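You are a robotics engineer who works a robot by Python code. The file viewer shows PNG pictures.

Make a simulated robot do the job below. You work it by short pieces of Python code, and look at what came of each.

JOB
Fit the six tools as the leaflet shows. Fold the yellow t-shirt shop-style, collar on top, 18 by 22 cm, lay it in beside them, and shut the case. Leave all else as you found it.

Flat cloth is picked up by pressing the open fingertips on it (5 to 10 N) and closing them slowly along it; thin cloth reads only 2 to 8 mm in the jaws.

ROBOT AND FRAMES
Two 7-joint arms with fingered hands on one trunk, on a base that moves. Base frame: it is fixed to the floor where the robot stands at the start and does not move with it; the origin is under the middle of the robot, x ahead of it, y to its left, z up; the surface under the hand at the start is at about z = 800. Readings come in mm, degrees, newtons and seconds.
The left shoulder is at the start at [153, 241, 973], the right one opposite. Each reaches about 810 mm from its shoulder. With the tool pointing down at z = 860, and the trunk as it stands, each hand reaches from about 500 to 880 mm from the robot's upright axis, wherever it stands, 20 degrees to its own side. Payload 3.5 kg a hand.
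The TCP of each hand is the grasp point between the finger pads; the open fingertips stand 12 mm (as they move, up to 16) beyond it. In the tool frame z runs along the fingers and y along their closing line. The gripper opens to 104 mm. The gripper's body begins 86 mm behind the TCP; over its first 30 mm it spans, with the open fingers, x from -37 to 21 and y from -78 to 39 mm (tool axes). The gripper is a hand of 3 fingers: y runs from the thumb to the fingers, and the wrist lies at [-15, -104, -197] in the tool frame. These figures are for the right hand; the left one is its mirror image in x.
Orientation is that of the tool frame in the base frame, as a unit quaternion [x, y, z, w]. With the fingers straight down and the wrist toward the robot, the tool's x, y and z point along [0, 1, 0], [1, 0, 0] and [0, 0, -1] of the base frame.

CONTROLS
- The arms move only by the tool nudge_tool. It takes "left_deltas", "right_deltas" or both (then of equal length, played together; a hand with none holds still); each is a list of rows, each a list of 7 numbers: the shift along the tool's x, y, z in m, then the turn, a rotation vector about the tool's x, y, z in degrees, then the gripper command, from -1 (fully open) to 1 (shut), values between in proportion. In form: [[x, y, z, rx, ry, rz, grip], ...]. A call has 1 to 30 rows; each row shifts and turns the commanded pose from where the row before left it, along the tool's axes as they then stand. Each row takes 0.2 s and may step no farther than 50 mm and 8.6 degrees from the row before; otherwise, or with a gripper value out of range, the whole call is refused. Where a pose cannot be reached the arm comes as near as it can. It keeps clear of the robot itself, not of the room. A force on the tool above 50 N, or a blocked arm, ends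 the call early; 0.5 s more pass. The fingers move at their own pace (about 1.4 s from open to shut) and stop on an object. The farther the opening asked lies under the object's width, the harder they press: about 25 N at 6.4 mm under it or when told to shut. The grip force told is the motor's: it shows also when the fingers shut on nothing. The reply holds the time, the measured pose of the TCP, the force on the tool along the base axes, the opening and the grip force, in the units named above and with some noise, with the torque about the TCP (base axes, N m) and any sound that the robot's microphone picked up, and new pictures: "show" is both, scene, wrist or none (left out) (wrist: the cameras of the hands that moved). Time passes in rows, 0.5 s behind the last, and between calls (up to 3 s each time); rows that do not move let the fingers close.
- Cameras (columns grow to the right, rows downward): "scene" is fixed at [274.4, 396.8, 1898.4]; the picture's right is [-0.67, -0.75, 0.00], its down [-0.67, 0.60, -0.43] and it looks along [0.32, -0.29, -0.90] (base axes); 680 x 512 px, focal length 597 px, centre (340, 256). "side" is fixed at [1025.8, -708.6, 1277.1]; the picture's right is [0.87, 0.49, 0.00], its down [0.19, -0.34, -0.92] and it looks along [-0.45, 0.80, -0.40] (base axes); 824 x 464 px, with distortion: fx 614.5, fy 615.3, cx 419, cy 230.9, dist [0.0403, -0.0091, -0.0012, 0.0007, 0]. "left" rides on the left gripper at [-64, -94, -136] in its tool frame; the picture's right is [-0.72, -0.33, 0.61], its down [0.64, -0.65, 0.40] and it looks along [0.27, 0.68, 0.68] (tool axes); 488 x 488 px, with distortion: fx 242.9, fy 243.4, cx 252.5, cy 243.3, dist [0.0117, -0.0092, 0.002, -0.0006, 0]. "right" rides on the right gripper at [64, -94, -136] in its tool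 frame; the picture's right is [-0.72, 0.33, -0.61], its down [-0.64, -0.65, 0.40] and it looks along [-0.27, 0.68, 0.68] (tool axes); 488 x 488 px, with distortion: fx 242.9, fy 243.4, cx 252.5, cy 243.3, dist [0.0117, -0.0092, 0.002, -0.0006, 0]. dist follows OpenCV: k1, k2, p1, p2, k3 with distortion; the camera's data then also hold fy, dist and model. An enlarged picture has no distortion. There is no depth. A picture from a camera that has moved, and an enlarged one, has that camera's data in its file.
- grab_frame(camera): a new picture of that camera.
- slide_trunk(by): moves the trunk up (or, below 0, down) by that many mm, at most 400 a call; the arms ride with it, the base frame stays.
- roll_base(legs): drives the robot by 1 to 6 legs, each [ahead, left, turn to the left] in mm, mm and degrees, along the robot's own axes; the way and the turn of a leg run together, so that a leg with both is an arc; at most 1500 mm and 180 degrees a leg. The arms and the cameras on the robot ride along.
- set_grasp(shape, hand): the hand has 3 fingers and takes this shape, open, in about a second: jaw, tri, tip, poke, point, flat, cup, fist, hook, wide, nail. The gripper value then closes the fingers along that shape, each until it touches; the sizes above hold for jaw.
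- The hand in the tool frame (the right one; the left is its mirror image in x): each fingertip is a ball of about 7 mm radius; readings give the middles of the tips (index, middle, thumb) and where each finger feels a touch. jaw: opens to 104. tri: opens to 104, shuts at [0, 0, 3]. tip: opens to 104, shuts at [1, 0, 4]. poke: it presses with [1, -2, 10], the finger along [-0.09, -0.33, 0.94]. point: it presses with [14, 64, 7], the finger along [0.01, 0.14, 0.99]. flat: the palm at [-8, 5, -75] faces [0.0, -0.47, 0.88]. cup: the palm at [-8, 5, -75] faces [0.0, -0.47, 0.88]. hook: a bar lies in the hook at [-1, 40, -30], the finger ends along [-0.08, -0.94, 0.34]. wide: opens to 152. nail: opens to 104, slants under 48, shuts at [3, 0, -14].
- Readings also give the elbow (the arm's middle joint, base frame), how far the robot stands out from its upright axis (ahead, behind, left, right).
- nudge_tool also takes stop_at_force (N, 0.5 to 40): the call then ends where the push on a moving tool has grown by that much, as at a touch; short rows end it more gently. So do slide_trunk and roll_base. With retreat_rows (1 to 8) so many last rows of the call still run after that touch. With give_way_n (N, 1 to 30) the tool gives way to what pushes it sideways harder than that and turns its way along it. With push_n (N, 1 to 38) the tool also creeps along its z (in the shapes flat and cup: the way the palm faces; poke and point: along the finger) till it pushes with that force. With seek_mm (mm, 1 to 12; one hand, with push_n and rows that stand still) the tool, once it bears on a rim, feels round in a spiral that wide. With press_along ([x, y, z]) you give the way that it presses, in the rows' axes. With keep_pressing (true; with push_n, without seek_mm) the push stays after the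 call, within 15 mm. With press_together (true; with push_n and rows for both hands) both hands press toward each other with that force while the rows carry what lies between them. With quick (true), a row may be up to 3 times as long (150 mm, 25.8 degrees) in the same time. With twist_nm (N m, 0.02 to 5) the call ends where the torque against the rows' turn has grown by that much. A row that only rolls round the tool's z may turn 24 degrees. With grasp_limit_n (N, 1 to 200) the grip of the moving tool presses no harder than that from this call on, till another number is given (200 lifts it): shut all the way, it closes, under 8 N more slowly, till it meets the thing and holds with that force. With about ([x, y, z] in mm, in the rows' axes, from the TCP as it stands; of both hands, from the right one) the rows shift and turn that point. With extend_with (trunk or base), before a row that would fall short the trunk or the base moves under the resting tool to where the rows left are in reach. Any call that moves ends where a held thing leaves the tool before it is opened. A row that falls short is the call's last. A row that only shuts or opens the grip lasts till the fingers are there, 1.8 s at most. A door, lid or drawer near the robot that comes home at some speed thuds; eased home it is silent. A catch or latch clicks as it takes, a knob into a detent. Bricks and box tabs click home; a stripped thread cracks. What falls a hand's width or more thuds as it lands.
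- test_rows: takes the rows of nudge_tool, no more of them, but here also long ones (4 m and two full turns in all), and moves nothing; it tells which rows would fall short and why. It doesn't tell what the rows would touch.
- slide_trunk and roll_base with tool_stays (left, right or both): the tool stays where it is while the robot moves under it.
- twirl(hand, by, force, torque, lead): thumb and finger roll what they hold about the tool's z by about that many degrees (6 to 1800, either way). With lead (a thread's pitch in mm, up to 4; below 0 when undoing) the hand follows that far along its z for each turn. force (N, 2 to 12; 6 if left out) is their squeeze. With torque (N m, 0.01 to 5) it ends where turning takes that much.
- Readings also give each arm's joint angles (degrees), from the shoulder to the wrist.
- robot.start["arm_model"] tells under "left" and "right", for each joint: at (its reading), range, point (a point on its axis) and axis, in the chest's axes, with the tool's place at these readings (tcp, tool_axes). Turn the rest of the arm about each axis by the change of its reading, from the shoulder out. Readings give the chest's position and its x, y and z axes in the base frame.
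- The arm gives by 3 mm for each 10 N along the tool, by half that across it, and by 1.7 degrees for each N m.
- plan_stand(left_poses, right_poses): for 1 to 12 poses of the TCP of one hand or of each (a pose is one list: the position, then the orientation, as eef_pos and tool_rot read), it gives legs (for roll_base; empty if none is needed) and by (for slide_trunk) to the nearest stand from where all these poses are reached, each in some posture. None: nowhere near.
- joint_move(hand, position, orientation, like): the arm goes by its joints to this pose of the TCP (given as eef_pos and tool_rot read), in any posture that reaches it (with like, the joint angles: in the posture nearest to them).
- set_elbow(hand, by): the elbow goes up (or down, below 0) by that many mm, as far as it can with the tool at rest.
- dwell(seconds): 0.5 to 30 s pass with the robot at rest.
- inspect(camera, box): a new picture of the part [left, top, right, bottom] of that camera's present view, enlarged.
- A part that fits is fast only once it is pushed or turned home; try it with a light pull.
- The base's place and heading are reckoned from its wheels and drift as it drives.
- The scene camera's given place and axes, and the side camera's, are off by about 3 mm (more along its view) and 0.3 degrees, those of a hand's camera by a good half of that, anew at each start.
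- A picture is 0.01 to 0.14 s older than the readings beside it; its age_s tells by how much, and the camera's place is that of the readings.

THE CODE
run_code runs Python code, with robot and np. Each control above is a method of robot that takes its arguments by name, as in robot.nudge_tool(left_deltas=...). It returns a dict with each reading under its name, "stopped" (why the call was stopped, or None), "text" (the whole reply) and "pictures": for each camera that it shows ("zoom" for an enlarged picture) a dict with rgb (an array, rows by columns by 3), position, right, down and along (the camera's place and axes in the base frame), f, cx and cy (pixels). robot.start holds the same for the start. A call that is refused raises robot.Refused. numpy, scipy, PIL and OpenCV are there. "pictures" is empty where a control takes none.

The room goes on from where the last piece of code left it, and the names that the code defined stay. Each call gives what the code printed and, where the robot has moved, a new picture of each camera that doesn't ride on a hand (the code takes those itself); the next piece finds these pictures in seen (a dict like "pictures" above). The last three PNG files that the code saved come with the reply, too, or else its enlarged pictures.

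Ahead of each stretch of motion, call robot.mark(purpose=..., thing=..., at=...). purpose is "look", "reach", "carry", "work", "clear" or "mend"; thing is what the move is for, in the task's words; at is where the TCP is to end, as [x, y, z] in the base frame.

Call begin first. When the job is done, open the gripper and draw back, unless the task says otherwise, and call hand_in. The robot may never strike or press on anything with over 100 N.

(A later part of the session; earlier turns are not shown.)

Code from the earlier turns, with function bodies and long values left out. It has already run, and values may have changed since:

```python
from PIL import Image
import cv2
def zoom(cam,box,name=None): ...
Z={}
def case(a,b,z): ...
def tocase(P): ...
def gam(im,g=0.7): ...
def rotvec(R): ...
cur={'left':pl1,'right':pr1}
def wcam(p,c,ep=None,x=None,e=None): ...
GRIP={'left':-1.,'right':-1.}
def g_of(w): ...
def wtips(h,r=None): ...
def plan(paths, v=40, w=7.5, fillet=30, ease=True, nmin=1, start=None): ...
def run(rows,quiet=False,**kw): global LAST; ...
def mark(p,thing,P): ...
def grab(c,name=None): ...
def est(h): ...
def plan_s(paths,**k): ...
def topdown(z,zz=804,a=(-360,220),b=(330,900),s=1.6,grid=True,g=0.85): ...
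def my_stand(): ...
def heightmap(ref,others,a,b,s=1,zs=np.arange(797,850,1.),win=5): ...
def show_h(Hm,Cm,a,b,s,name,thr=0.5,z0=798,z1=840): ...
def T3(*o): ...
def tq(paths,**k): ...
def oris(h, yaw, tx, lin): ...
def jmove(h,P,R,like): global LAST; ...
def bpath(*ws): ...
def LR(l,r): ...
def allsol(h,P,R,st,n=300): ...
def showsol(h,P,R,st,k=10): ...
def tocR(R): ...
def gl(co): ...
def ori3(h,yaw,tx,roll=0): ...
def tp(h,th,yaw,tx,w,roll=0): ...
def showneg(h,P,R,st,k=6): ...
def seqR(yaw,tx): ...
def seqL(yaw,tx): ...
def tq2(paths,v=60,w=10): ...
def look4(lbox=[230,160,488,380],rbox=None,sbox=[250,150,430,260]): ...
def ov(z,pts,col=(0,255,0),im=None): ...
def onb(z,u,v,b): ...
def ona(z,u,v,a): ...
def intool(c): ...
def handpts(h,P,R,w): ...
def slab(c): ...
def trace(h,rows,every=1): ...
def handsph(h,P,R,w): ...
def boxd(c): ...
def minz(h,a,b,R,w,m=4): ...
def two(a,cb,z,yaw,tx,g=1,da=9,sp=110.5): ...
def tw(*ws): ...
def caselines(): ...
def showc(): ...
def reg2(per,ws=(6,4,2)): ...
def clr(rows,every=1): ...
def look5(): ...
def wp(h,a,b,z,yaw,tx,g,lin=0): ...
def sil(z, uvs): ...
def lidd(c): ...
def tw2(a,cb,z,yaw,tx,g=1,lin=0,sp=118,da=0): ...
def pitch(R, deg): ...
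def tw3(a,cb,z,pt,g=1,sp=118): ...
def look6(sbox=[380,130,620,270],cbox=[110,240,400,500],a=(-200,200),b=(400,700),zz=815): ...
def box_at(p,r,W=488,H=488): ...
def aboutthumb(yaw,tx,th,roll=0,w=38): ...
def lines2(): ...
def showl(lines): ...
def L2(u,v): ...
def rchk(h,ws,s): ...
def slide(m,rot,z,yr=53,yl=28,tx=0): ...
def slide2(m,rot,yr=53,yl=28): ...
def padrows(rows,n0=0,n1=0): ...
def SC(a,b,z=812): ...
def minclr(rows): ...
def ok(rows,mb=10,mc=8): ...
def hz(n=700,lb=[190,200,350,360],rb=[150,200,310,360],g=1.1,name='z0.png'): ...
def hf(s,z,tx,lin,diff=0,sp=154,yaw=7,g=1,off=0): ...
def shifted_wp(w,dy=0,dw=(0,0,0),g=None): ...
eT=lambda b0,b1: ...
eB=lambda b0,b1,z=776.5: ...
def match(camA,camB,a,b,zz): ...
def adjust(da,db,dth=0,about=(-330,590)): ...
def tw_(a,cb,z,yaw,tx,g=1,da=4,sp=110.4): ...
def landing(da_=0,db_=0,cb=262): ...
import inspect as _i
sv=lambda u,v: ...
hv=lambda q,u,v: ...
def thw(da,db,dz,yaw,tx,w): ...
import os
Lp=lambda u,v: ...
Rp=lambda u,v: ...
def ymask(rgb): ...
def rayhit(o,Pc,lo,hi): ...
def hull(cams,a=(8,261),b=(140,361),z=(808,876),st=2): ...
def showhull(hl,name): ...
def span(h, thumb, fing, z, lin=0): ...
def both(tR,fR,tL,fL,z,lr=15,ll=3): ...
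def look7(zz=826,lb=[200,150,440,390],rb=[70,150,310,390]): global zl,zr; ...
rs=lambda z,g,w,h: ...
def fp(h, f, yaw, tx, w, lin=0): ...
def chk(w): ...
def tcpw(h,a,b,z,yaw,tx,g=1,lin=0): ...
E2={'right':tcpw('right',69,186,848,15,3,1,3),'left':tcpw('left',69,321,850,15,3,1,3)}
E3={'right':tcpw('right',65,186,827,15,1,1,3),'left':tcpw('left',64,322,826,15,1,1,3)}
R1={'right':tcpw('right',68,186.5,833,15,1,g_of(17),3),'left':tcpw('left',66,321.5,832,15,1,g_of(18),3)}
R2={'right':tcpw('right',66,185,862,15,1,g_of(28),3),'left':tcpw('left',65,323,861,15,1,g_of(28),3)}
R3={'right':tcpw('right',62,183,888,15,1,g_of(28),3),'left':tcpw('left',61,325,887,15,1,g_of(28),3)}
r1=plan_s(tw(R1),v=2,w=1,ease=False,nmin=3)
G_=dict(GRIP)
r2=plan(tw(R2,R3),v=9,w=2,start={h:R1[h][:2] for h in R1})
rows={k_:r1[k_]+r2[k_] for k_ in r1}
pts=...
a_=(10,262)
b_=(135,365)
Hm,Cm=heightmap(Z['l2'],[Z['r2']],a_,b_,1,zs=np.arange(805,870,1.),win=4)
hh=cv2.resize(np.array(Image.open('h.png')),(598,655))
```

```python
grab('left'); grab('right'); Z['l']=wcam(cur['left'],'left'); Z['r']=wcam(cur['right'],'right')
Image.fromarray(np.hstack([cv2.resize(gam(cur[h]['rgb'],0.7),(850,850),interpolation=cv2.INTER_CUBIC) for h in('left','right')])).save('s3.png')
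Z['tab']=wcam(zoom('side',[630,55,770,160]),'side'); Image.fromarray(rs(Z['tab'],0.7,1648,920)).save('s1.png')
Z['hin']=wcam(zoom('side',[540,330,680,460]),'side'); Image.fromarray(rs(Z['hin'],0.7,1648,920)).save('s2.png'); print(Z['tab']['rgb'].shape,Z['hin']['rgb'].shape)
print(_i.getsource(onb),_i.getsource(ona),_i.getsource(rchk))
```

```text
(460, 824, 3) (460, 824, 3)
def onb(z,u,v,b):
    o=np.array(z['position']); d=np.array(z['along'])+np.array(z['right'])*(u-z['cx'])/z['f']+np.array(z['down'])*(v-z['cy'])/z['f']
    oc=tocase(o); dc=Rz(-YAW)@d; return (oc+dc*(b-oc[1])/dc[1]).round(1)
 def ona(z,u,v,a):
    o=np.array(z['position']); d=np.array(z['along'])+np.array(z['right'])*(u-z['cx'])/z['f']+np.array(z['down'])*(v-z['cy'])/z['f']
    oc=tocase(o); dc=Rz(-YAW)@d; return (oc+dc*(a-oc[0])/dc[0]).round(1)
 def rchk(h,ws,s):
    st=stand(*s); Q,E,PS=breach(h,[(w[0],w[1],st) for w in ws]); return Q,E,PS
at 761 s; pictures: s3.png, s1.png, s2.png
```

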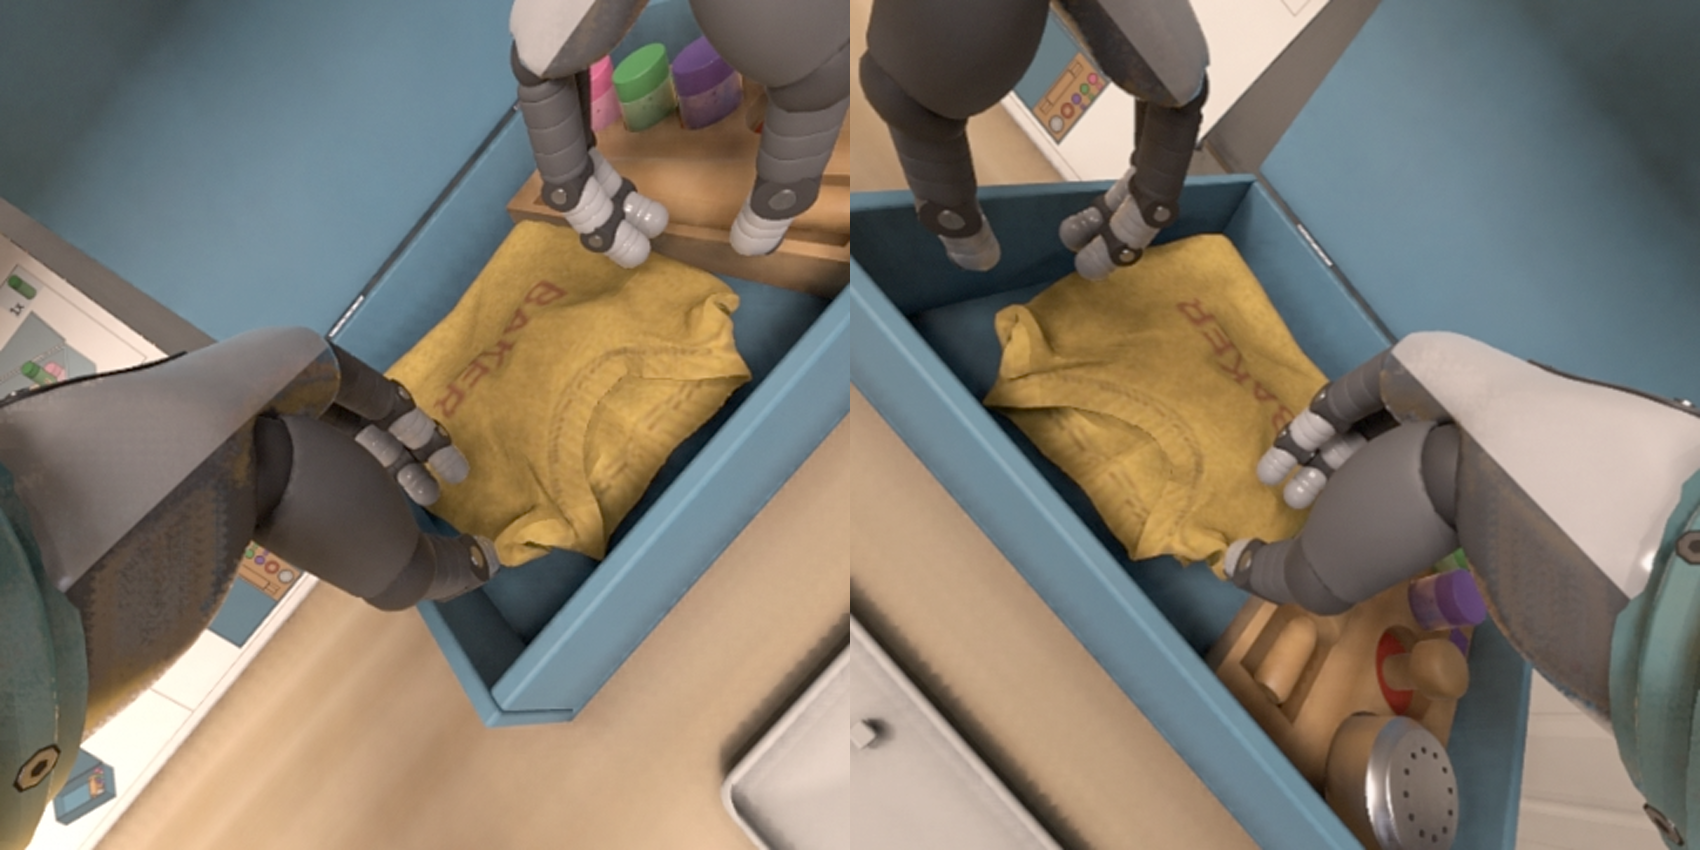

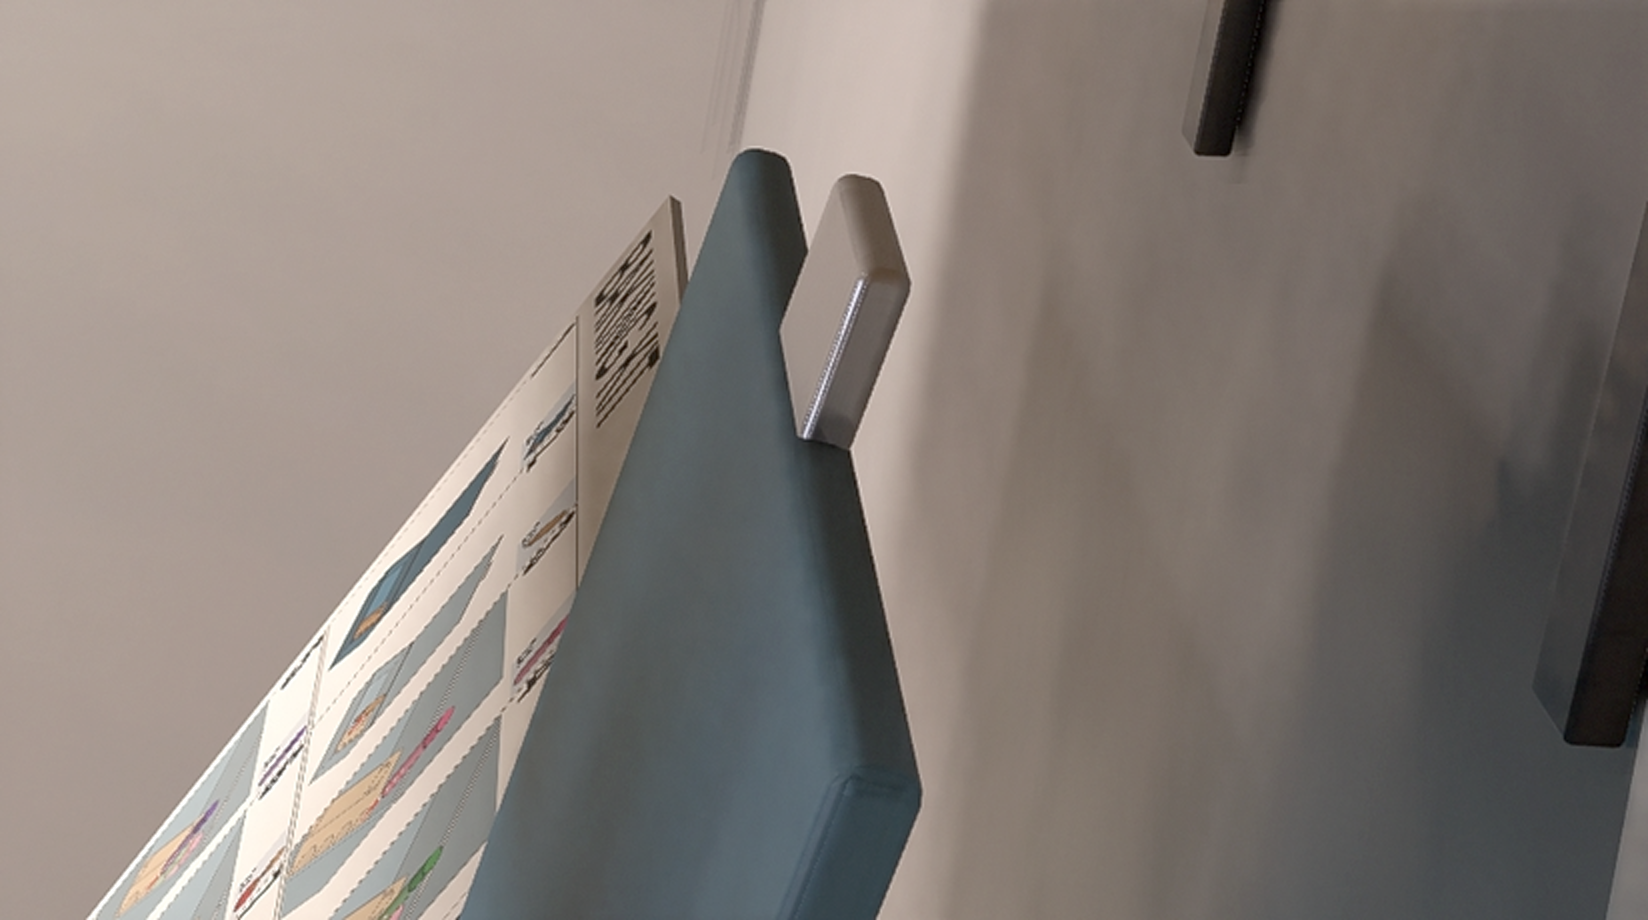

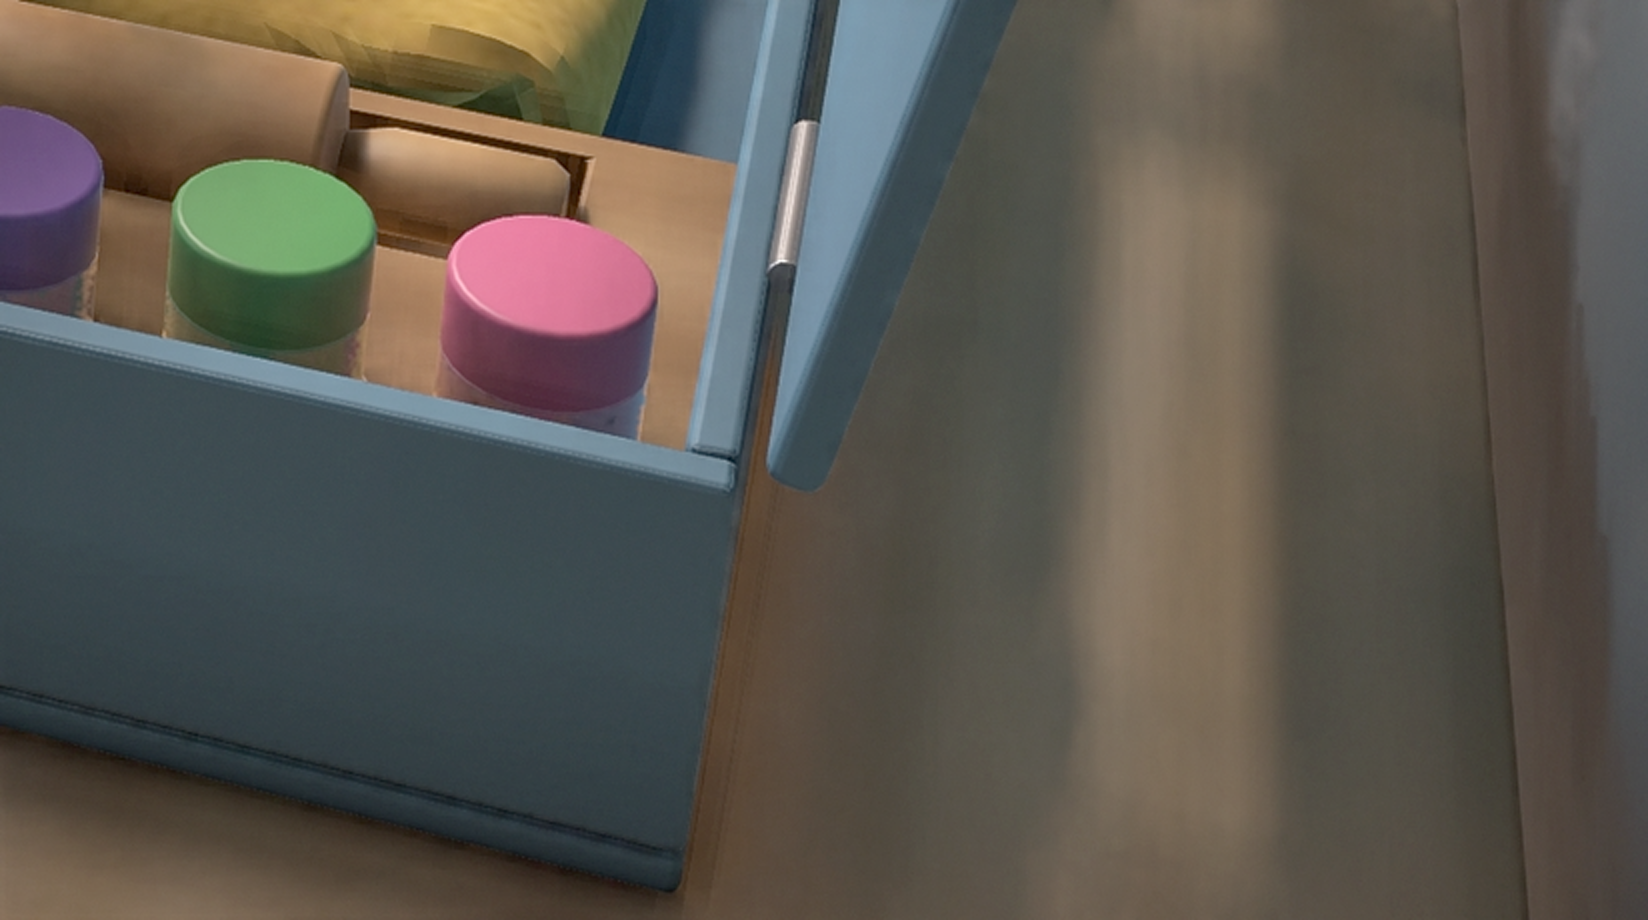

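```python
t=Z['tab']; hn=Z['hin']
for n_,(u,v),b_ in [('lid R inner top',(838,772),0),('lid R outer top',(921,790),0),('lid L inner top',(738,150),369),('lid L outer',(788,156),369)]: print(n_,onb(t,u/2,v/2,b_))
for n_,(u,v),b_ in [('lid R inner bot',(765,475),0),('lid R outer bot',(822,494),0),('wall top outer',(734,492),0),('wall bot',(680,892),0)]: print(n_,onb(hn,u/2,v/2,b_))
print('hinge end',[onb(hn,781/2,272/2,b_) for b_ in(65,70,75,80)])
for b_ in(145,150,155,160): print(b_,'tab R base in',onb(t,802/2,437/2,b_),'out',onb(t,850/2,449/2,b_),'top in',onb(t,864/2,272/2,b_),'top out',onb(t,912/2,283/2,b_),'| L top in',onb(t,840/2,174/2,369-b_))
for n_,(u,v) in [('bracket1 near-bottom',(1622,745)),('bracket1 far-bottom front',(1533,690)),('br1 near front',(1567,743)),('bracket2',(1231,155))]: print(n_,[ona(t,u/2,v/2,a_) for a_ in(380,387)])
Z['top']=wcam(zoom('side',[560,0,824,150]),'side'); Image.fromarray(rs(Z['top'],0.6,1648,920)).save('s1.png')
```

```text
lid R inner top [ 319.8    0.  1140.6]
lid R outer top [ 327.     0.  1139.6]
lid L inner top [ 320.   369.  1140.4]
lid L outer [ 327.   369.  1139.9]
lid R inner bot [272.9   0.  877.1]
lid R outer bot [280.8   0.  876. ]
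wall top outer [269.1   0.  873.1]
wall bot [269.4   0.  799.9]
hinge end [array([270.5,  65. , 866.7]), array([270.4,  70. , 863.2]), array([270.3,  75. , 859.8]), array([270.3,  80. , 856.4])]
145 tab R base in [ 321.2  145.  1142.3] out [ 326.5  145.  1141.3] top in [ 324.6  145.  1161.2] top out [ 329.7  145.  1160.3] | L top in [ 325.3  224.  1159.8]
150 tab R base in [ 321.6  150.  1141.4] out [ 326.8  150.  1140.4] top in [ 324.9  150.  1160.4] top out [ 330.1  150.  1159.5] | L top in [ 325.   219.  1160.6]
155 tab R base in [ 321.9  155.  1140.4] out [ 327.2  155.  1139.4] top in [ 325.3  155.  1159.5] top out [ 330.5  155.  1158.6] | L top in [ 324.7  214.  1161.3]
160 tab R base in [ 322.2  160.  1139.4] out [ 327.5  160.  1138.4] top in [ 325.6  160.  1158.7] top out [ 330.9  160.  1157.8] | L top in [ 324.4  209.  1162.1]
bracket1 near-bottom [array([ 380. ,   -8.2, 1150.9]), array([ 387. ,   27.4, 1142.5])]
bracket1 far-bottom front [array([ 380. ,   33.9, 1145.4]), array([ 387. ,   72.4, 1136.6])]
br1 near front [array([ 380. ,   13.8, 1145.5]), array([ 387. ,   51. , 1136.6])]
bracket2 [array([ 380.,  317., 1151.]), array([ 387. ,  374.8, 1142.5])]
at 761 s; pictures: s1.png
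```

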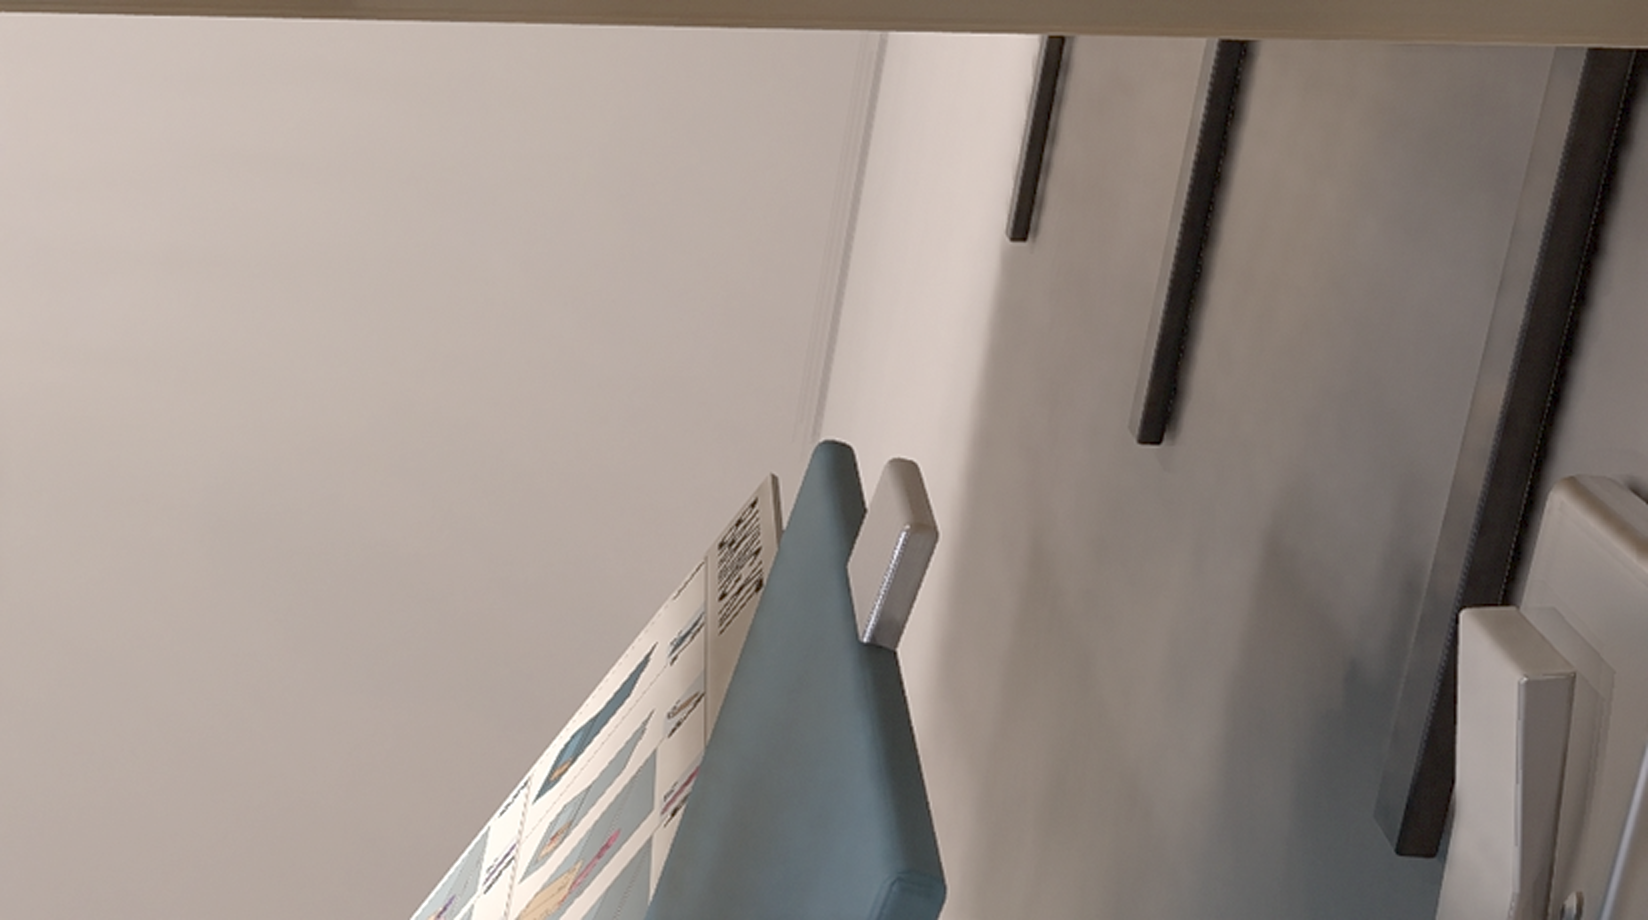

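```python
HG=np.array([272.2,873.9]); WL=60
def lidpt(phi,r,n):
    p=np.radians(phi); return HG+r*np.array([-np.cos(p),np.sin(p)])+n*np.array([np.sin(p),np.cos(p)])
def fpose(az,tx,yaw=0,b=186): return fp('right',(az[0],b,az[1]),yaw,tx,WL)
def tpose(az,tx,yaw=0,b=186):
    R=oris('right',yaw,tx,0); return (case(az[0],b+2.3,az[1])-R@np.array([0,-7.8-WL/2,3.]),R,g_of(WL))
def lidclr(w,phi):
    c,rad=handsph('right',w[0],w[1],WL); p=np.radians(phi); d=c[:,[0,2]]-HG; r_=d@[-np.cos(p),np.sin(p)]; n_=d@[np.sin(p),np.cos(p)]
    def bd(lo,hi):
        q=np.stack([r_,n_,c[:,1]],1); e=np.maximum(np.array(lo)-q,q-np.array(hi)); return np.where((e>0).any(1),np.linalg.norm(np.maximum(e,0),axis=1),e.max(1))
    D=np.minimum(bd((3,0,0),(272,8,369)),bd((272,1,150),(292,7,219)))-rad
    return 'thumb %.1f fingers %.1f rest %.1f | T(r,n) %s F %s | top %.0f low %.0f case %.1f'%(D[:5].min(),D[5:15].min(),D[15:].min(),np.round([r_[0],n_[0]]),np.round([r_[5],n_[5]]),(c[:,2]+rad).max(),(c[:,2]-rad).min(),(boxd(c)-rad).min())
H0=fpose((296,1174),57); H1=fpose((334,1175),56); H2=fpose((342,1156),55)
for w in(H0,H1,H2): print(tocase(w[0]).round(),lidclr(w,100))
ARC=[(100,H2)]+[(ph,fpose(lidpt(ph,286,17),tx)) for ph,tx in((95,60),(90,64),(85,67))]+[(ph,tpose(lidpt(ph,r_,n_),tx)) for ph,r_,n_,tx in((78,226,-8,68),(70,234,-8,67),(62,243,-8,66),(52,256,-8,65),(42,268,-8,64),(32,279,-7,63),(22,283,-7,62),(12,284,-8,62),(5,284,-9,62),(0,284,-10,62))]
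for ph,w in ARC: print(ph,tocase(w[0]).round(),lidclr(w,ph))
print(my_stand())
def longrows(h,ws):
    P,R=est(h); out=[]
    for P2_,R2_,g in ws: out.append([*map(float,R.T@(P2_-P)/1000),*map(float,np.degrees(rotvec(R.T@R2_))),float(g)]); P,R=P2_,R2_
    return out
V1=(case(110,178,1020),oris('right',8,35,0),g_of(WL))
tt=robot.test_rows(right_deltas=longrows('right',[V1,H0,H1]+[w for _,w in ARC])); print(tt['text'])
```

```text
[ 273.  188. 1145.] thumb 51.9 fingers 24.0 rest 113.1 | T(r,n) [228. -59.] F [297. -30.] | top 1228 low 1102 case 225.7
[ 310.  188. 1147.] thumb 15.9 fingers 5.5 rest 81.7 | T(r,n) [236. -23.] F [305.   7.] | top 1230 low 1103 case 228.0
[ 318.  188. 1128.] thumb 5.9 fingers 2.3 rest 64.2 | T(r,n) [219. -13.] F [287.  19.] | top 1212 low 1085 case 210.6
100 [ 318.  188. 1128.] thumb 5.9 fingers 2.3 rest 64.2 | T(r,n) [219. -13.] F [287.  19.] | top 1212 low 1085 case 210.6
95 [ 292.  188. 1128.] thumb 8.6 fingers -1.9 rest 65.3 | T(r,n) [216. -16.] F [283.  16.] | top 1207 low 1083 case 206.8
90 [ 270.  188. 1129.] thumb 9.9 fingers -1.7 rest 65.3 | T(r,n) [216. -17.] F [284.  16.] | top 1204 low 1076 case 205.5
85 [ 246.  188. 1128.] thumb 12.3 fingers -1.4 rest 65.3 | T(r,n) [217. -20.] F [284.  16.] | top 1200 low 1064 case 190.8
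78 [ 229.  188. 1130.] thumb 1.8 fingers 12.6 rest 51.8 | T(r,n) [223.  -9.] F [285.  33.] | top 1201 low 1062 case 187.8
70 [ 197.  188. 1127.] thumb 2.3 fingers 23.9 rest 49.0 | T(r,n) [231.  -9.] F [286.  42.] | top 1200 low 1063 case 190.7
62 [ 164.  188. 1120.] thumb 2.7 fingers 33.9 rest 47.9 | T(r,n) [240. -10.] F [286.  49.] | top 1194 low 1061 case 193.9
52 [ 122.  188. 1106.] thumb 3.2 fingers 42.2 rest 54.4 | T(r,n) [254. -10.] F [288.  56.] | top 1181 low 1050 case 186.6
42 [  82.  188. 1083.] thumb 3.6 fingers 47.1 rest 63.8 | T(r,n) [266. -11.] F [287.  61.] | top 1158 low 1030 case 172.7
32 [  46.  188. 1051.] thumb 3.9 fingers 50.4 rest 72.4 | T(r,n) [278. -10.] F [284.  65.] | top 1128 low 1003 case 133.2
22 [  22.  188. 1008.] thumb 4.0 fingers 49.1 rest 74.3 | T(r,n) [282. -10.] F [274.  64.] | top 1086 low 963 case 88.9
12 [  8. 188. 960.] thumb 3.2 fingers 45.5 rest 73.2 | T(r,n) [284. -11.] F [263.  61.] | top 1038 low 915 case 41.2
5 [  4. 188. 924.] thumb 2.4 fingers 41.5 rest 71.7 | T(r,n) [284. -12.] F [255.  57.] | top 1002 low 879 case 10.1
0 [  3. 188. 899.] thumb 2.0 fingers 37.7 rest 70.5 | T(r,n) [285. -13.] F [249.  53.] | top 976 low 853 case 5.2
(np.float64(-595.6), np.float64(258.7), np.float64(-0.1179489485923142))
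right hand would fall short: row 3, 4 (row 3: the arm is stretched; short by 9.0 mm and 0.0 degrees; another posture of the arm reaches the last pose; with extend_with the robot looks for a place from which the rows are in reach)
right fingertips at the last pose, as now bent (base frame): [[642.0, -8.0, 914.0], [645.0, -25.0, 914.0], [623.0, -18.0, 876.0]]
at 761 s; pictures: scene, side
```

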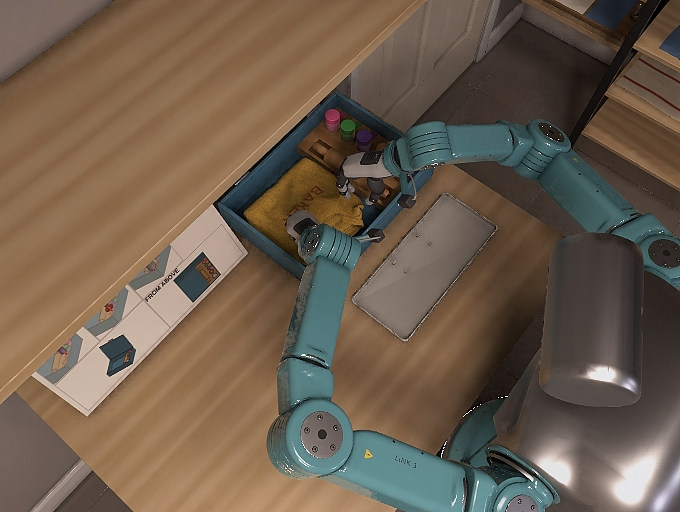

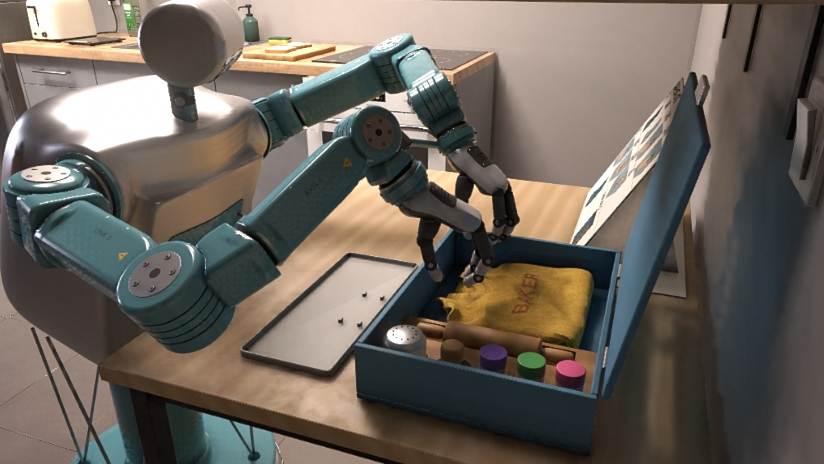

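```python
def mk(yaw,b):
    H0=fpose((292,1172),58,yaw,b); H1=fpose((335,1174),57,yaw,b); H2=fpose((343,1156),55,yaw,b)
    A=[(100,H2)]+[(ph,fpose(lidpt(ph,288,18.5),tx,yaw,b)) for ph,tx in((95,61),(90,67),(86,72))]
    A+=[(ph,tpose(lidpt(ph,r_,n_),tx,yw,bb)) for ph,r_,n_,tx,yw,bb in((78,224,-7,72,yaw,b-5),(70,231,-6,70,yaw,b-3),(62,241,-6,68,yaw,b),(52,256,-6,66,yaw-2,b+3),(42,268,-6,64,yaw-4,182),(32,279,-5,63,yaw-6,183),(22,283,-5,62,8,183),(12,284,-6,62,8,183),(5,284,-7,62,8,183),(0,284,-8,62,8,183))]
    return H0,H1,A
for yaw,b in((12,178),(16,176)):
    H0,H1,ARC=mk(yaw,b); V1=(case(110,172,1020),oris('right',yaw,35,0),g_of(WL))
    tt=robot.test_rows(right_deltas=longrows('right',[V1,H0,H1]+[w for _,w in ARC])); print(yaw,tt['text'].split('\n')[0])
for w in(H0,H1): print(tocase(w[0]).round(),lidclr(w,100))
for ph,w in ARC: print(ph,tocase(w[0]).round(),lidclr(w,ph))
try:
    Q,E,PS=rchk('right',[V1,H0,H1]+[w for _,w in ARC],my_stand()); print(np.round(Q)); print(np.round(E,1)); print(np.array(PS).shape)
except Exception as e: print(e)
```

```text
12 right hand would fall short: row 4 (row 4: the arm is stretched; short by 17.0 mm and 2.0 degrees; another posture of the arm reaches the last pose; with extend_with the robot looks for a place from which the rows are in reach)
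16 right hand would fall short: row 3, 4 (row 3: the arm is stretched; short by 6.0 mm and 0.0 degrees; another posture of the arm reaches the last pose; with extend_with the robot looks for a place from which the rows are in reach)
[ 269.  172. 1143.] thumb 53.3 fingers 24.3 rest 108.6 | T(r,n) [225. -60.] F [294. -36.] | top 1224 low 1099 case 223.0
[ 312.  172. 1145.] thumb 12.5 fingers 4.3 rest 74.8 | T(r,n) [235. -20.] F [303.   6.] | top 1228 low 1102 case 226.6
100 [ 319.  172. 1128.] thumb 3.8 fingers 1.9 rest 58.3 | T(r,n) [220. -11.] F [287.  17.] | top 1212 low 1085 case 210.8
95 [ 295.  172. 1129.] thumb 5.2 fingers -0.3 rest 58.9 | T(r,n) [217. -12.] F [285.  15.] | top 1208 low 1084 case 208.0
90 [ 273.  173. 1130.] thumb 4.2 fingers -0.3 rest 58.5 | T(r,n) [216. -11.] F [285.  15.] | top 1202 low 1066 case 197.4
86 [ 255.  174. 1129.] thumb 3.2 fingers -0.3 rest 58.3 | T(r,n) [216. -10.] F [286.  15.] | top 1200 low 1046 case 175.5
78 [ 227.  176. 1128.] thumb 0.6 fingers 7.4 rest 48.6 | T(r,n) [221.  -8.] F [286.  27.] | top 1199 low 1045 case 171.8
70 [ 197.  178. 1126.] thumb 0.1 fingers 20.2 rest 42.8 | T(r,n) [228.  -7.] F [286.  38.] | top 1197 low 1050 case 176.4
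62 [ 165.  181. 1120.] thumb 0.6 fingers 31.9 rest 40.1 | T(r,n) [238.  -8.] F [288.  47.] | top 1192 low 1052 case 182.7
52 [ 122.  184. 1108.] thumb 1.1 fingers 41.6 rest 48.8 | T(r,n) [254.  -8.] F [290.  56.] | top 1181 low 1048 case 187.4
42 [  83.  187. 1084.] thumb 1.6 fingers 47.7 rest 59.0 | T(r,n) [266.  -9.] F [288.  62.] | top 1160 low 1032 case 174.5
32 [  47.  188. 1052.] thumb 1.9 fingers 51.5 rest 68.9 | T(r,n) [278.  -8.] F [286.  66.] | top 1129 low 1004 case 135.1
22 [  23.  187. 1010.] thumb 2.1 fingers 50.7 rest 72.2 | T(r,n) [282.  -8.] F [276.  66.] | top 1088 low 965 case 90.8
12 [  8. 187. 962.] thumb 1.8 fingers 47.3 rest 71.5 | T(r,n) [284.  -9.] F [265.  62.] | top 1040 low 917 case 43.2
5 [  4. 187. 926.] thumb 1.0 fingers 43.4 rest 70.2 | T(r,n) [284. -10.] F [256.  59.] | top 1004 low 881 case 11.5
0 [  3. 187. 901.] thumb 0.6 fingers 39.7 rest 69.1 | T(r,n) [285. -11.] F [251.  55.] | top 978 low 855 case 5.2
[[109.  31. -57. 104.  39. -74.  48.]
 [117.  13. -55.  55.  30. -34.  34.]
 [125.  -0. -55.  20.  55. -20.   5.]
 [124.   0. -55.  20.  55. -21.   5.]
 [116.  10. -56.  46.  28. -24.  35.]
 [110.  15. -53.  60.  10. -27.  49.]
 [105.  17. -50.  69.  -2. -27.  58.]
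 [103.  20. -52.  79.  -2. -34.  60.]
 [103.  24. -53.  88.   1. -41.  60.]
 [104.  27. -55.  97.   4. -49.  60.]
 [105.  31. -58. 109.   5. -61.  64.]
 [106.  33. -62. 119.   4. -72.  68.]
 [106.  34. -67. 128.   0. -81.  73.]
 [104.  34. -73. 134.  -5. -89.  77.]
 [ 98.  35. -79. 138. -15. -91.  80.]
 [ 93.  36. -83. 138. -23. -91.  82.]
 [ 89.  36. -85. 137. -28. -89.  83.]]
[0.  0.  1.8 5.6 0.  0.  0.  0.  0.  0.  0.  0.  0.  0.  0.  0.  0. ]
(17, 7, 3)
at 761 s; pictures: scene, side
```

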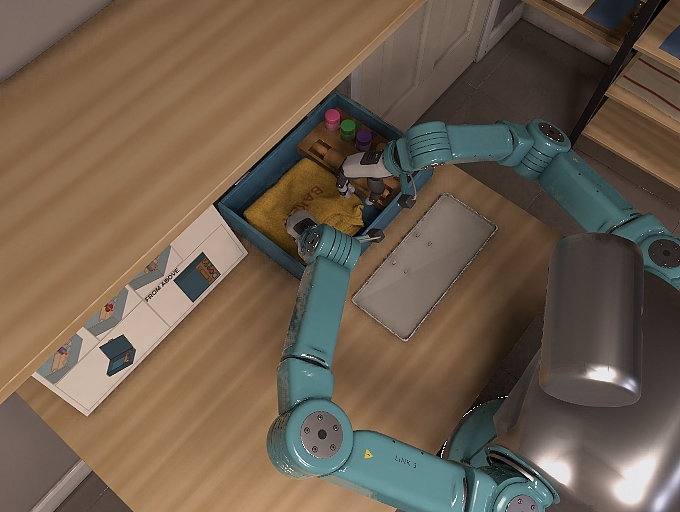

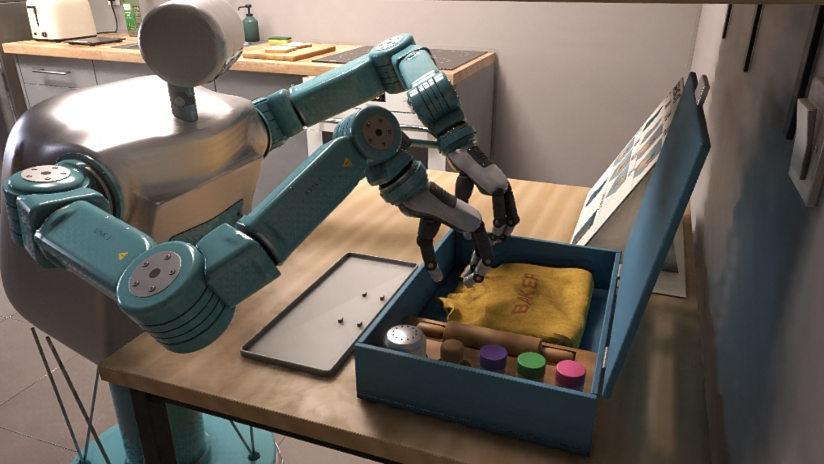

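```python
WL=92
def mk(yaw,b):
    H0=fpose((292,1171),68,yaw,b); H1=fpose((336,1173),66,yaw,b); H2=fpose((346,1154),63,yaw,b)
    A=[(100,H2)]+[(ph,fpose(lidpt(ph,286,n_),tx,yaw,b)) for ph,n_,tx in((95,20.5,68),(90,20,73),(86,20,77))]
    A+=[(ph,tpose(lidpt(ph,r_,n_),tx,yw,bb)) for ph,r_,n_,tx,yw,bb in((78,192,-7,78,yaw,b-3),(70,200,-6,76,yaw,b-1),(62,212,-6,73,yaw,b+1),(52,232,-6,70,yaw,b+3),(42,254,-6,67,yaw,182),(32,272,-6,65,yaw,183),(22,282,-6,64,yaw,183),(12,284,-7,64,yaw,183),(5,284,-8,64,yaw,183),(0,284,-9,64,yaw,183))]
    return H0,H1,A
for yaw,b in((0,180),(10,178)):
    H0,H1,ARC=mk(yaw,b); V1=(case(110,172,1010),oris('right',yaw,40,0),g_of(WL))
    tt=robot.test_rows(right_deltas=longrows('right',[V1,H0,H1]+[w for _,w in ARC])); print(yaw,tt['text'].split('\n')[0])
for w in(H0,H1): print(tocase(w[0]).round(),lidclr(w,100))
for ph,w in ARC: print(ph,tocase(w[0]).round(),lidclr(w,ph))
Q,E,PS=rchk('right',[V1,H0,H1]+[w for _,w in ARC],my_stand())
for q,e,ps in zip(Q,E,PS): print(np.round(q),round(e,1),'elbow',tocase(ps[3]).round(),'wrist',tocase(ps[5]).round())
print([j['range'] for j in robot.start['arm_model']['right']['joints']] if 'joints' in robot.start['arm_model']['right'] else robot.start['arm_model']['right'])
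```

```text
0 every row is in reach
10 every row is in reach
[ 268.  176. 1124.] thumb 47.5 fingers 24.7 rest 113.3 | T(r,n) [189. -55.] F [293. -34.] | top 1203 low 1056 case 186.3
[ 311.  176. 1126.] thumb 8.2 fingers 3.5 rest 71.8 | T(r,n) [199. -15.] F [303.   9.] | top 1206 low 1066 case 190.5
100 [ 318.  176. 1109.] thumb 0.5 fingers -2.7 rest 57.7 | T(r,n) [184.  -8.] F [286.  22.] | top 1189 low 1049 case 174.7
95 [ 294.  176. 1110.] thumb 4.2 fingers -5.9 rest 61.2 | T(r,n) [181. -11.] F [283.  18.] | top 1189 low 1042 case 172.1
90 [ 273.  177. 1111.] thumb 4.8 fingers -5.7 rest 61.6 | T(r,n) [181. -12.] F [283.  18.] | top 1189 low 1024 case 156.5
86 [ 256.  178. 1110.] thumb 4.9 fingers -5.6 rest 61.5 | T(r,n) [181. -12.] F [283.  18.] | top 1188 low 1008 case 138.2
78 [ 234.  179. 1114.] thumb 0.2 fingers 10.2 rest 44.6 | T(r,n) [189.  -7.] F [287.  35.] | top 1191 low 1008 case 134.5
70 [ 208.  181. 1113.] thumb -0.3 fingers 13.6 rest 30.9 | T(r,n) [197.  -7.] F [286.  51.] | top 1190 low 1014 case 140.5
62 [ 180.  184. 1111.] thumb 0.4 fingers 25.8 rest 25.2 | T(r,n) [209.  -8.] F [285.  67.] | top 1189 low 1024 case 152.4
52 [ 140.  186. 1105.] thumb 1.0 fingers 47.0 rest 32.8 | T(r,n) [229.  -8.] F [287.  81.] | top 1184 low 1029 case 168.8
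42 [  97.  188. 1090.] thumb 1.5 fingers 69.1 rest 52.6 | T(r,n) [252.  -9.] F [288.  91.] | top 1170 low 1026 case 169.8
32 [  58.  189. 1063.] thumb -0.0 fingers 81.9 rest 69.1 | T(r,n) [271.  -9.] F [285.  96.] | top 1143 low 1002 case 131.7
22 [  29.  189. 1024.] thumb -0.8 fingers 81.6 rest 77.0 | T(r,n) [281.  -9.] F [276.  97.] | top 1103 low 964 case 89.5
12 [ 14. 189. 976.] thumb -0.5 fingers 77.9 rest 77.1 | T(r,n) [284. -10.] F [260.  93.] | top 1056 low 916 case 42.2
5 [  9. 189. 940.] thumb -1.5 fingers 73.1 rest 75.9 | T(r,n) [284. -11.] F [248.  88.] | top 1020 low 880 case 10.7
0 [  9. 189. 915.] thumb -2.1 fingers 68.7 rest 74.9 | T(r,n) [284. -12.] F [240.  84.] | top 994 low 854 case 5.1
[108.  31. -61. 108.  27. -77.  59.] 0.0 elbow [-171. -116.  968.] wrist [ -91.  121. 1094.]
[109.  14. -56.  64.  -3. -35.  61.] 0.0 elbow [-144.  -33.  976.] wrist [  52.  123. 1101.]
[115.   5. -55.  40.   1. -22.  56.] 0.0 elbow [-142.   14. 1007.] wrist [  94.  122. 1111.]
[116.   4. -57.  36.   7. -21.  52.] 0.0 elbow [-142.   22. 1011.] wrist [ 101.  122. 1105.]
[109.  10. -54.  54.  -7. -28.  62.] 0.0 elbow [-142.  -11.  976.] wrist [  78.  123. 1087.]
[104.  13. -53.  64. -18. -31.  70.] 0.0 elbow [-145.  -28.  952.] wrist [  60.  124. 1068.]
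[101.  15. -52.  70. -26. -32.  76.] 0.0 elbow [-148.  -37.  934.] wrist [  46.  125. 1053.]
[100.  18. -54.  78. -25. -37.  76.] 0.0 elbow [-152.  -53.  931.] wrist [  25.  126. 1052.]
[101.  22. -57.  87. -18. -44.  74.] 0.0 elbow [-156.  -71.  936.] wrist [  -3.  128. 1059.]
[103.  25. -60.  95. -12. -52.  71.] 0.0 elbow [-160.  -86.  945.] wrist [ -33.  131. 1068.]
[105.  28. -62. 105.  -6. -61.  70.] 0.0 elbow [-166. -103.  954.] wrist [ -75.  133. 1074.]
[106.  31. -64. 116.  -2. -70.  70.] 0.0 elbow [-172. -117.  960.] wrist [-119.  134. 1071.]
[106.  34. -67. 126.  -1. -79.  73.] 0.0 elbow [-178. -127.  957.] wrist [-159.  135. 1052.]
[102.  35. -71. 133.  -6. -84.  75.] 0.0 elbow [-183. -134.  941.] wrist [-188.  135. 1016.]
[ 97.  36. -76. 137. -16. -86.  78.] 0.0 elbow [-191. -139.  913.] wrist [-204.  135.  968.]
[ 92.  37. -80. 137. -23. -86.  80.] 0.0 elbow [-199. -141.  890.] wrist [-208.  135.  933.]
[ 88.  37. -82. 136. -28. -84.  82.] 0.0 elbow [-207. -142.  873.] wrist [-208.  135.  907.]
{'at': [113.45, 47.95, -46.72, 125.44, 78.95, -115.17, 66.1], 'range': [[-66.0, 170.0], [-23.0, 147.0], [-147.0, 147.0], [2.0, 144.0], [-164.0, 164.0], [-115.0, 115.0], [-172.0, 172.0]], 'point': [[20.0, -173.5, 0.0], [20.0, -240.5, 0.0], [75.6, -307.7, 24.1], [211.7, -450.5, 104.7], [214.3, -386.0, 172.5], [181.2, -229.3, 273.4], [228.3, -229.3, 244.9]], 'axis': [[0.0, -1.0, 0.0], [0.398, 0.0, -0.9174], [0.6145, -0.7425, 0.2666], [-0.7568, -0.4592, 0.4653], [-0.1745, 0.8278, 0.5331], [0.4733, -0.4043, 0.7827], [0.8557, 0.0, -0.5175]], 'slides': [False, False, False, False, False, False, False], 'tcp': [351.6, -214.2, 129.1], 'tool_axes': [[-0.0004, 1.0, -0.0007], [0.9282, 0.0007, 0.372], [0.372, -0.0005, -0.9282]]}
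at 761 s; pictures: scene, side
```

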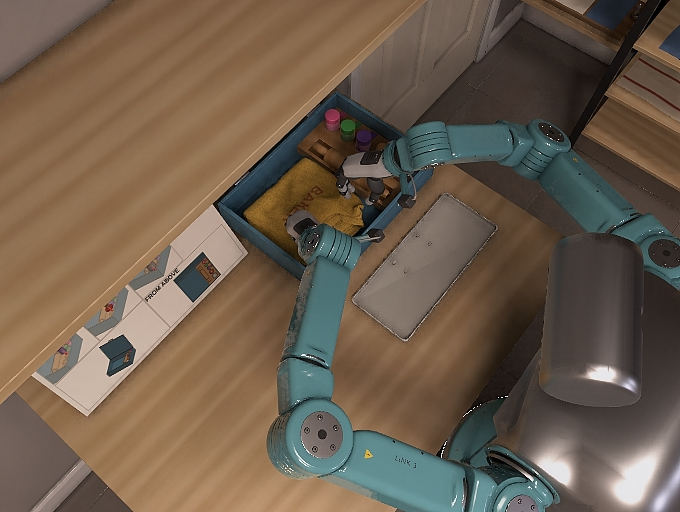

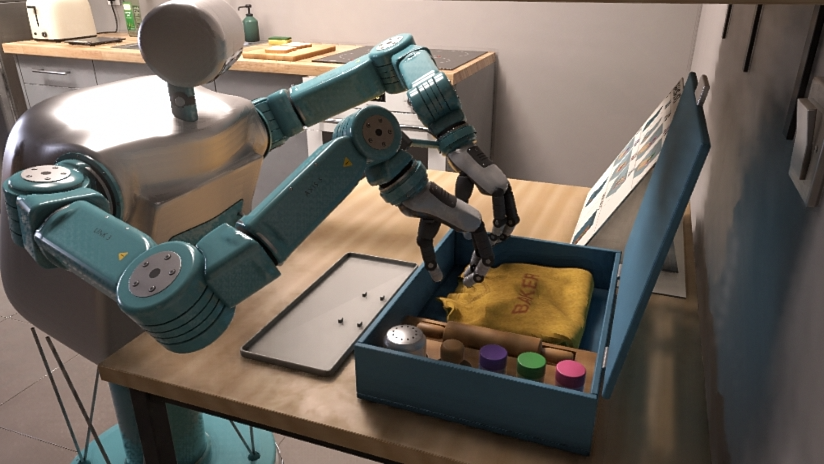

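```python
YL,BL=5,180
H0,H1,ARC=mk(YL,BL)
V0=(case(62,180,925),oris('right',13,10,2),g_of(50)); V1=(case(130,177,1030),oris('right',YL,45,0),g_of(WL))
L0=tcpw('left',58,345,925,15,3,g_of(50),3); L1=tcpw('left',0,450,965,15,10,-1,0); L2=tcpw('left',-40,505,965,15,14,-1,0)
rows=plan_s({'right':[V0,V1,H0],'left':[L0,L1,L2]},v=32,w=6.5,fillet=50)
if ok(rows,mb=12,mc=8):
    mark('reach','lid of the case',H0[0]); r=run(rows)
    print([tocase(p).round(1).tolist() for p in wtips('right')])
    Z['tab']=wcam(zoom('side',[570,20,770,170]),'side'); Image.fromarray(rs(Z['tab'],0.7,1400,782)).save('s1.png')
    Z['s']=wcam(zoom('side',[360,220,630,400]),'side'); Z['sc']=wcam(zoom('scene',[210,90,440,300]),'scene')
    Image.fromarray(np.hstack([rs(Z['s'],0.8,1100,614),cv2.resize(topdown(Z['sc'],832,a=(-10,280),b=(-30,380),s=2.5),(868,614))])).save('s2.png')
    grab('left'); grab('right'); Z['l']=wcam(cur['left'],'left'); Z['r']=wcam(cur['right'],'right')
    Image.fromarray(np.hstack([cv2.resize(gam(cur[h]['rgb'],0.7),(800,800),interpolation=cv2.INTER_CUBIC) for h in('left','right')])).save('s3.png')
```

```text
rows 14 every row is in reach between 47.3 case 22.4 OK
rows 14
right W [ 903.5   -5.8 1123.8] case [ 266.7  181.9 1123.8] yaw 6.6 z [ 0.922  0.076 -0.38 ] F [0.0, -0.2, -0.2] T [0.02, -0.02, 0.01] w 94.0 gf 0.1 
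   tips [[6.1, 53.3, 4.3], [-11.0, 53.1, 3.8], [-0.3, -54.7, 3.1]] q [112.0, 11.7, -60.8, 62.2, -7.3, -40.4, 67.0] elb [-146.4  -20.9  987. ]
left W [550.6 266.5 964.9] case [-40.2 505.2 964.9] yaw -15.2 z [ 0.232 -0.063 -0.971] F [0.3, 0.0, 0.8] T [0.0, -0.03, 0.02] w 100.9 gf 0.0 
   tips [[-5.6, 58.3, 3.3], [11.3, 59.5, 3.6], [0.0, -59.2, 2.4]] q [149.6, 70.5, -97.7, 126.2, 81.6, -67.4, 46.1] elb [-336.4  775.3 1046.8]
  t 764.5 stopped: None ["left joints allow a turn about the tool's z of: [200.0, -150.0]", "right joints allow a turn about the tool's z of: [60.0, -40.0]"]
[[290.3, 190.6, 1171.4], [291.2, 173.6, 1171.6], [248.9, 179.5, 1072.0]]
at 765 s; pictures: scene, side, s1.png, s2.png, s3.png
```

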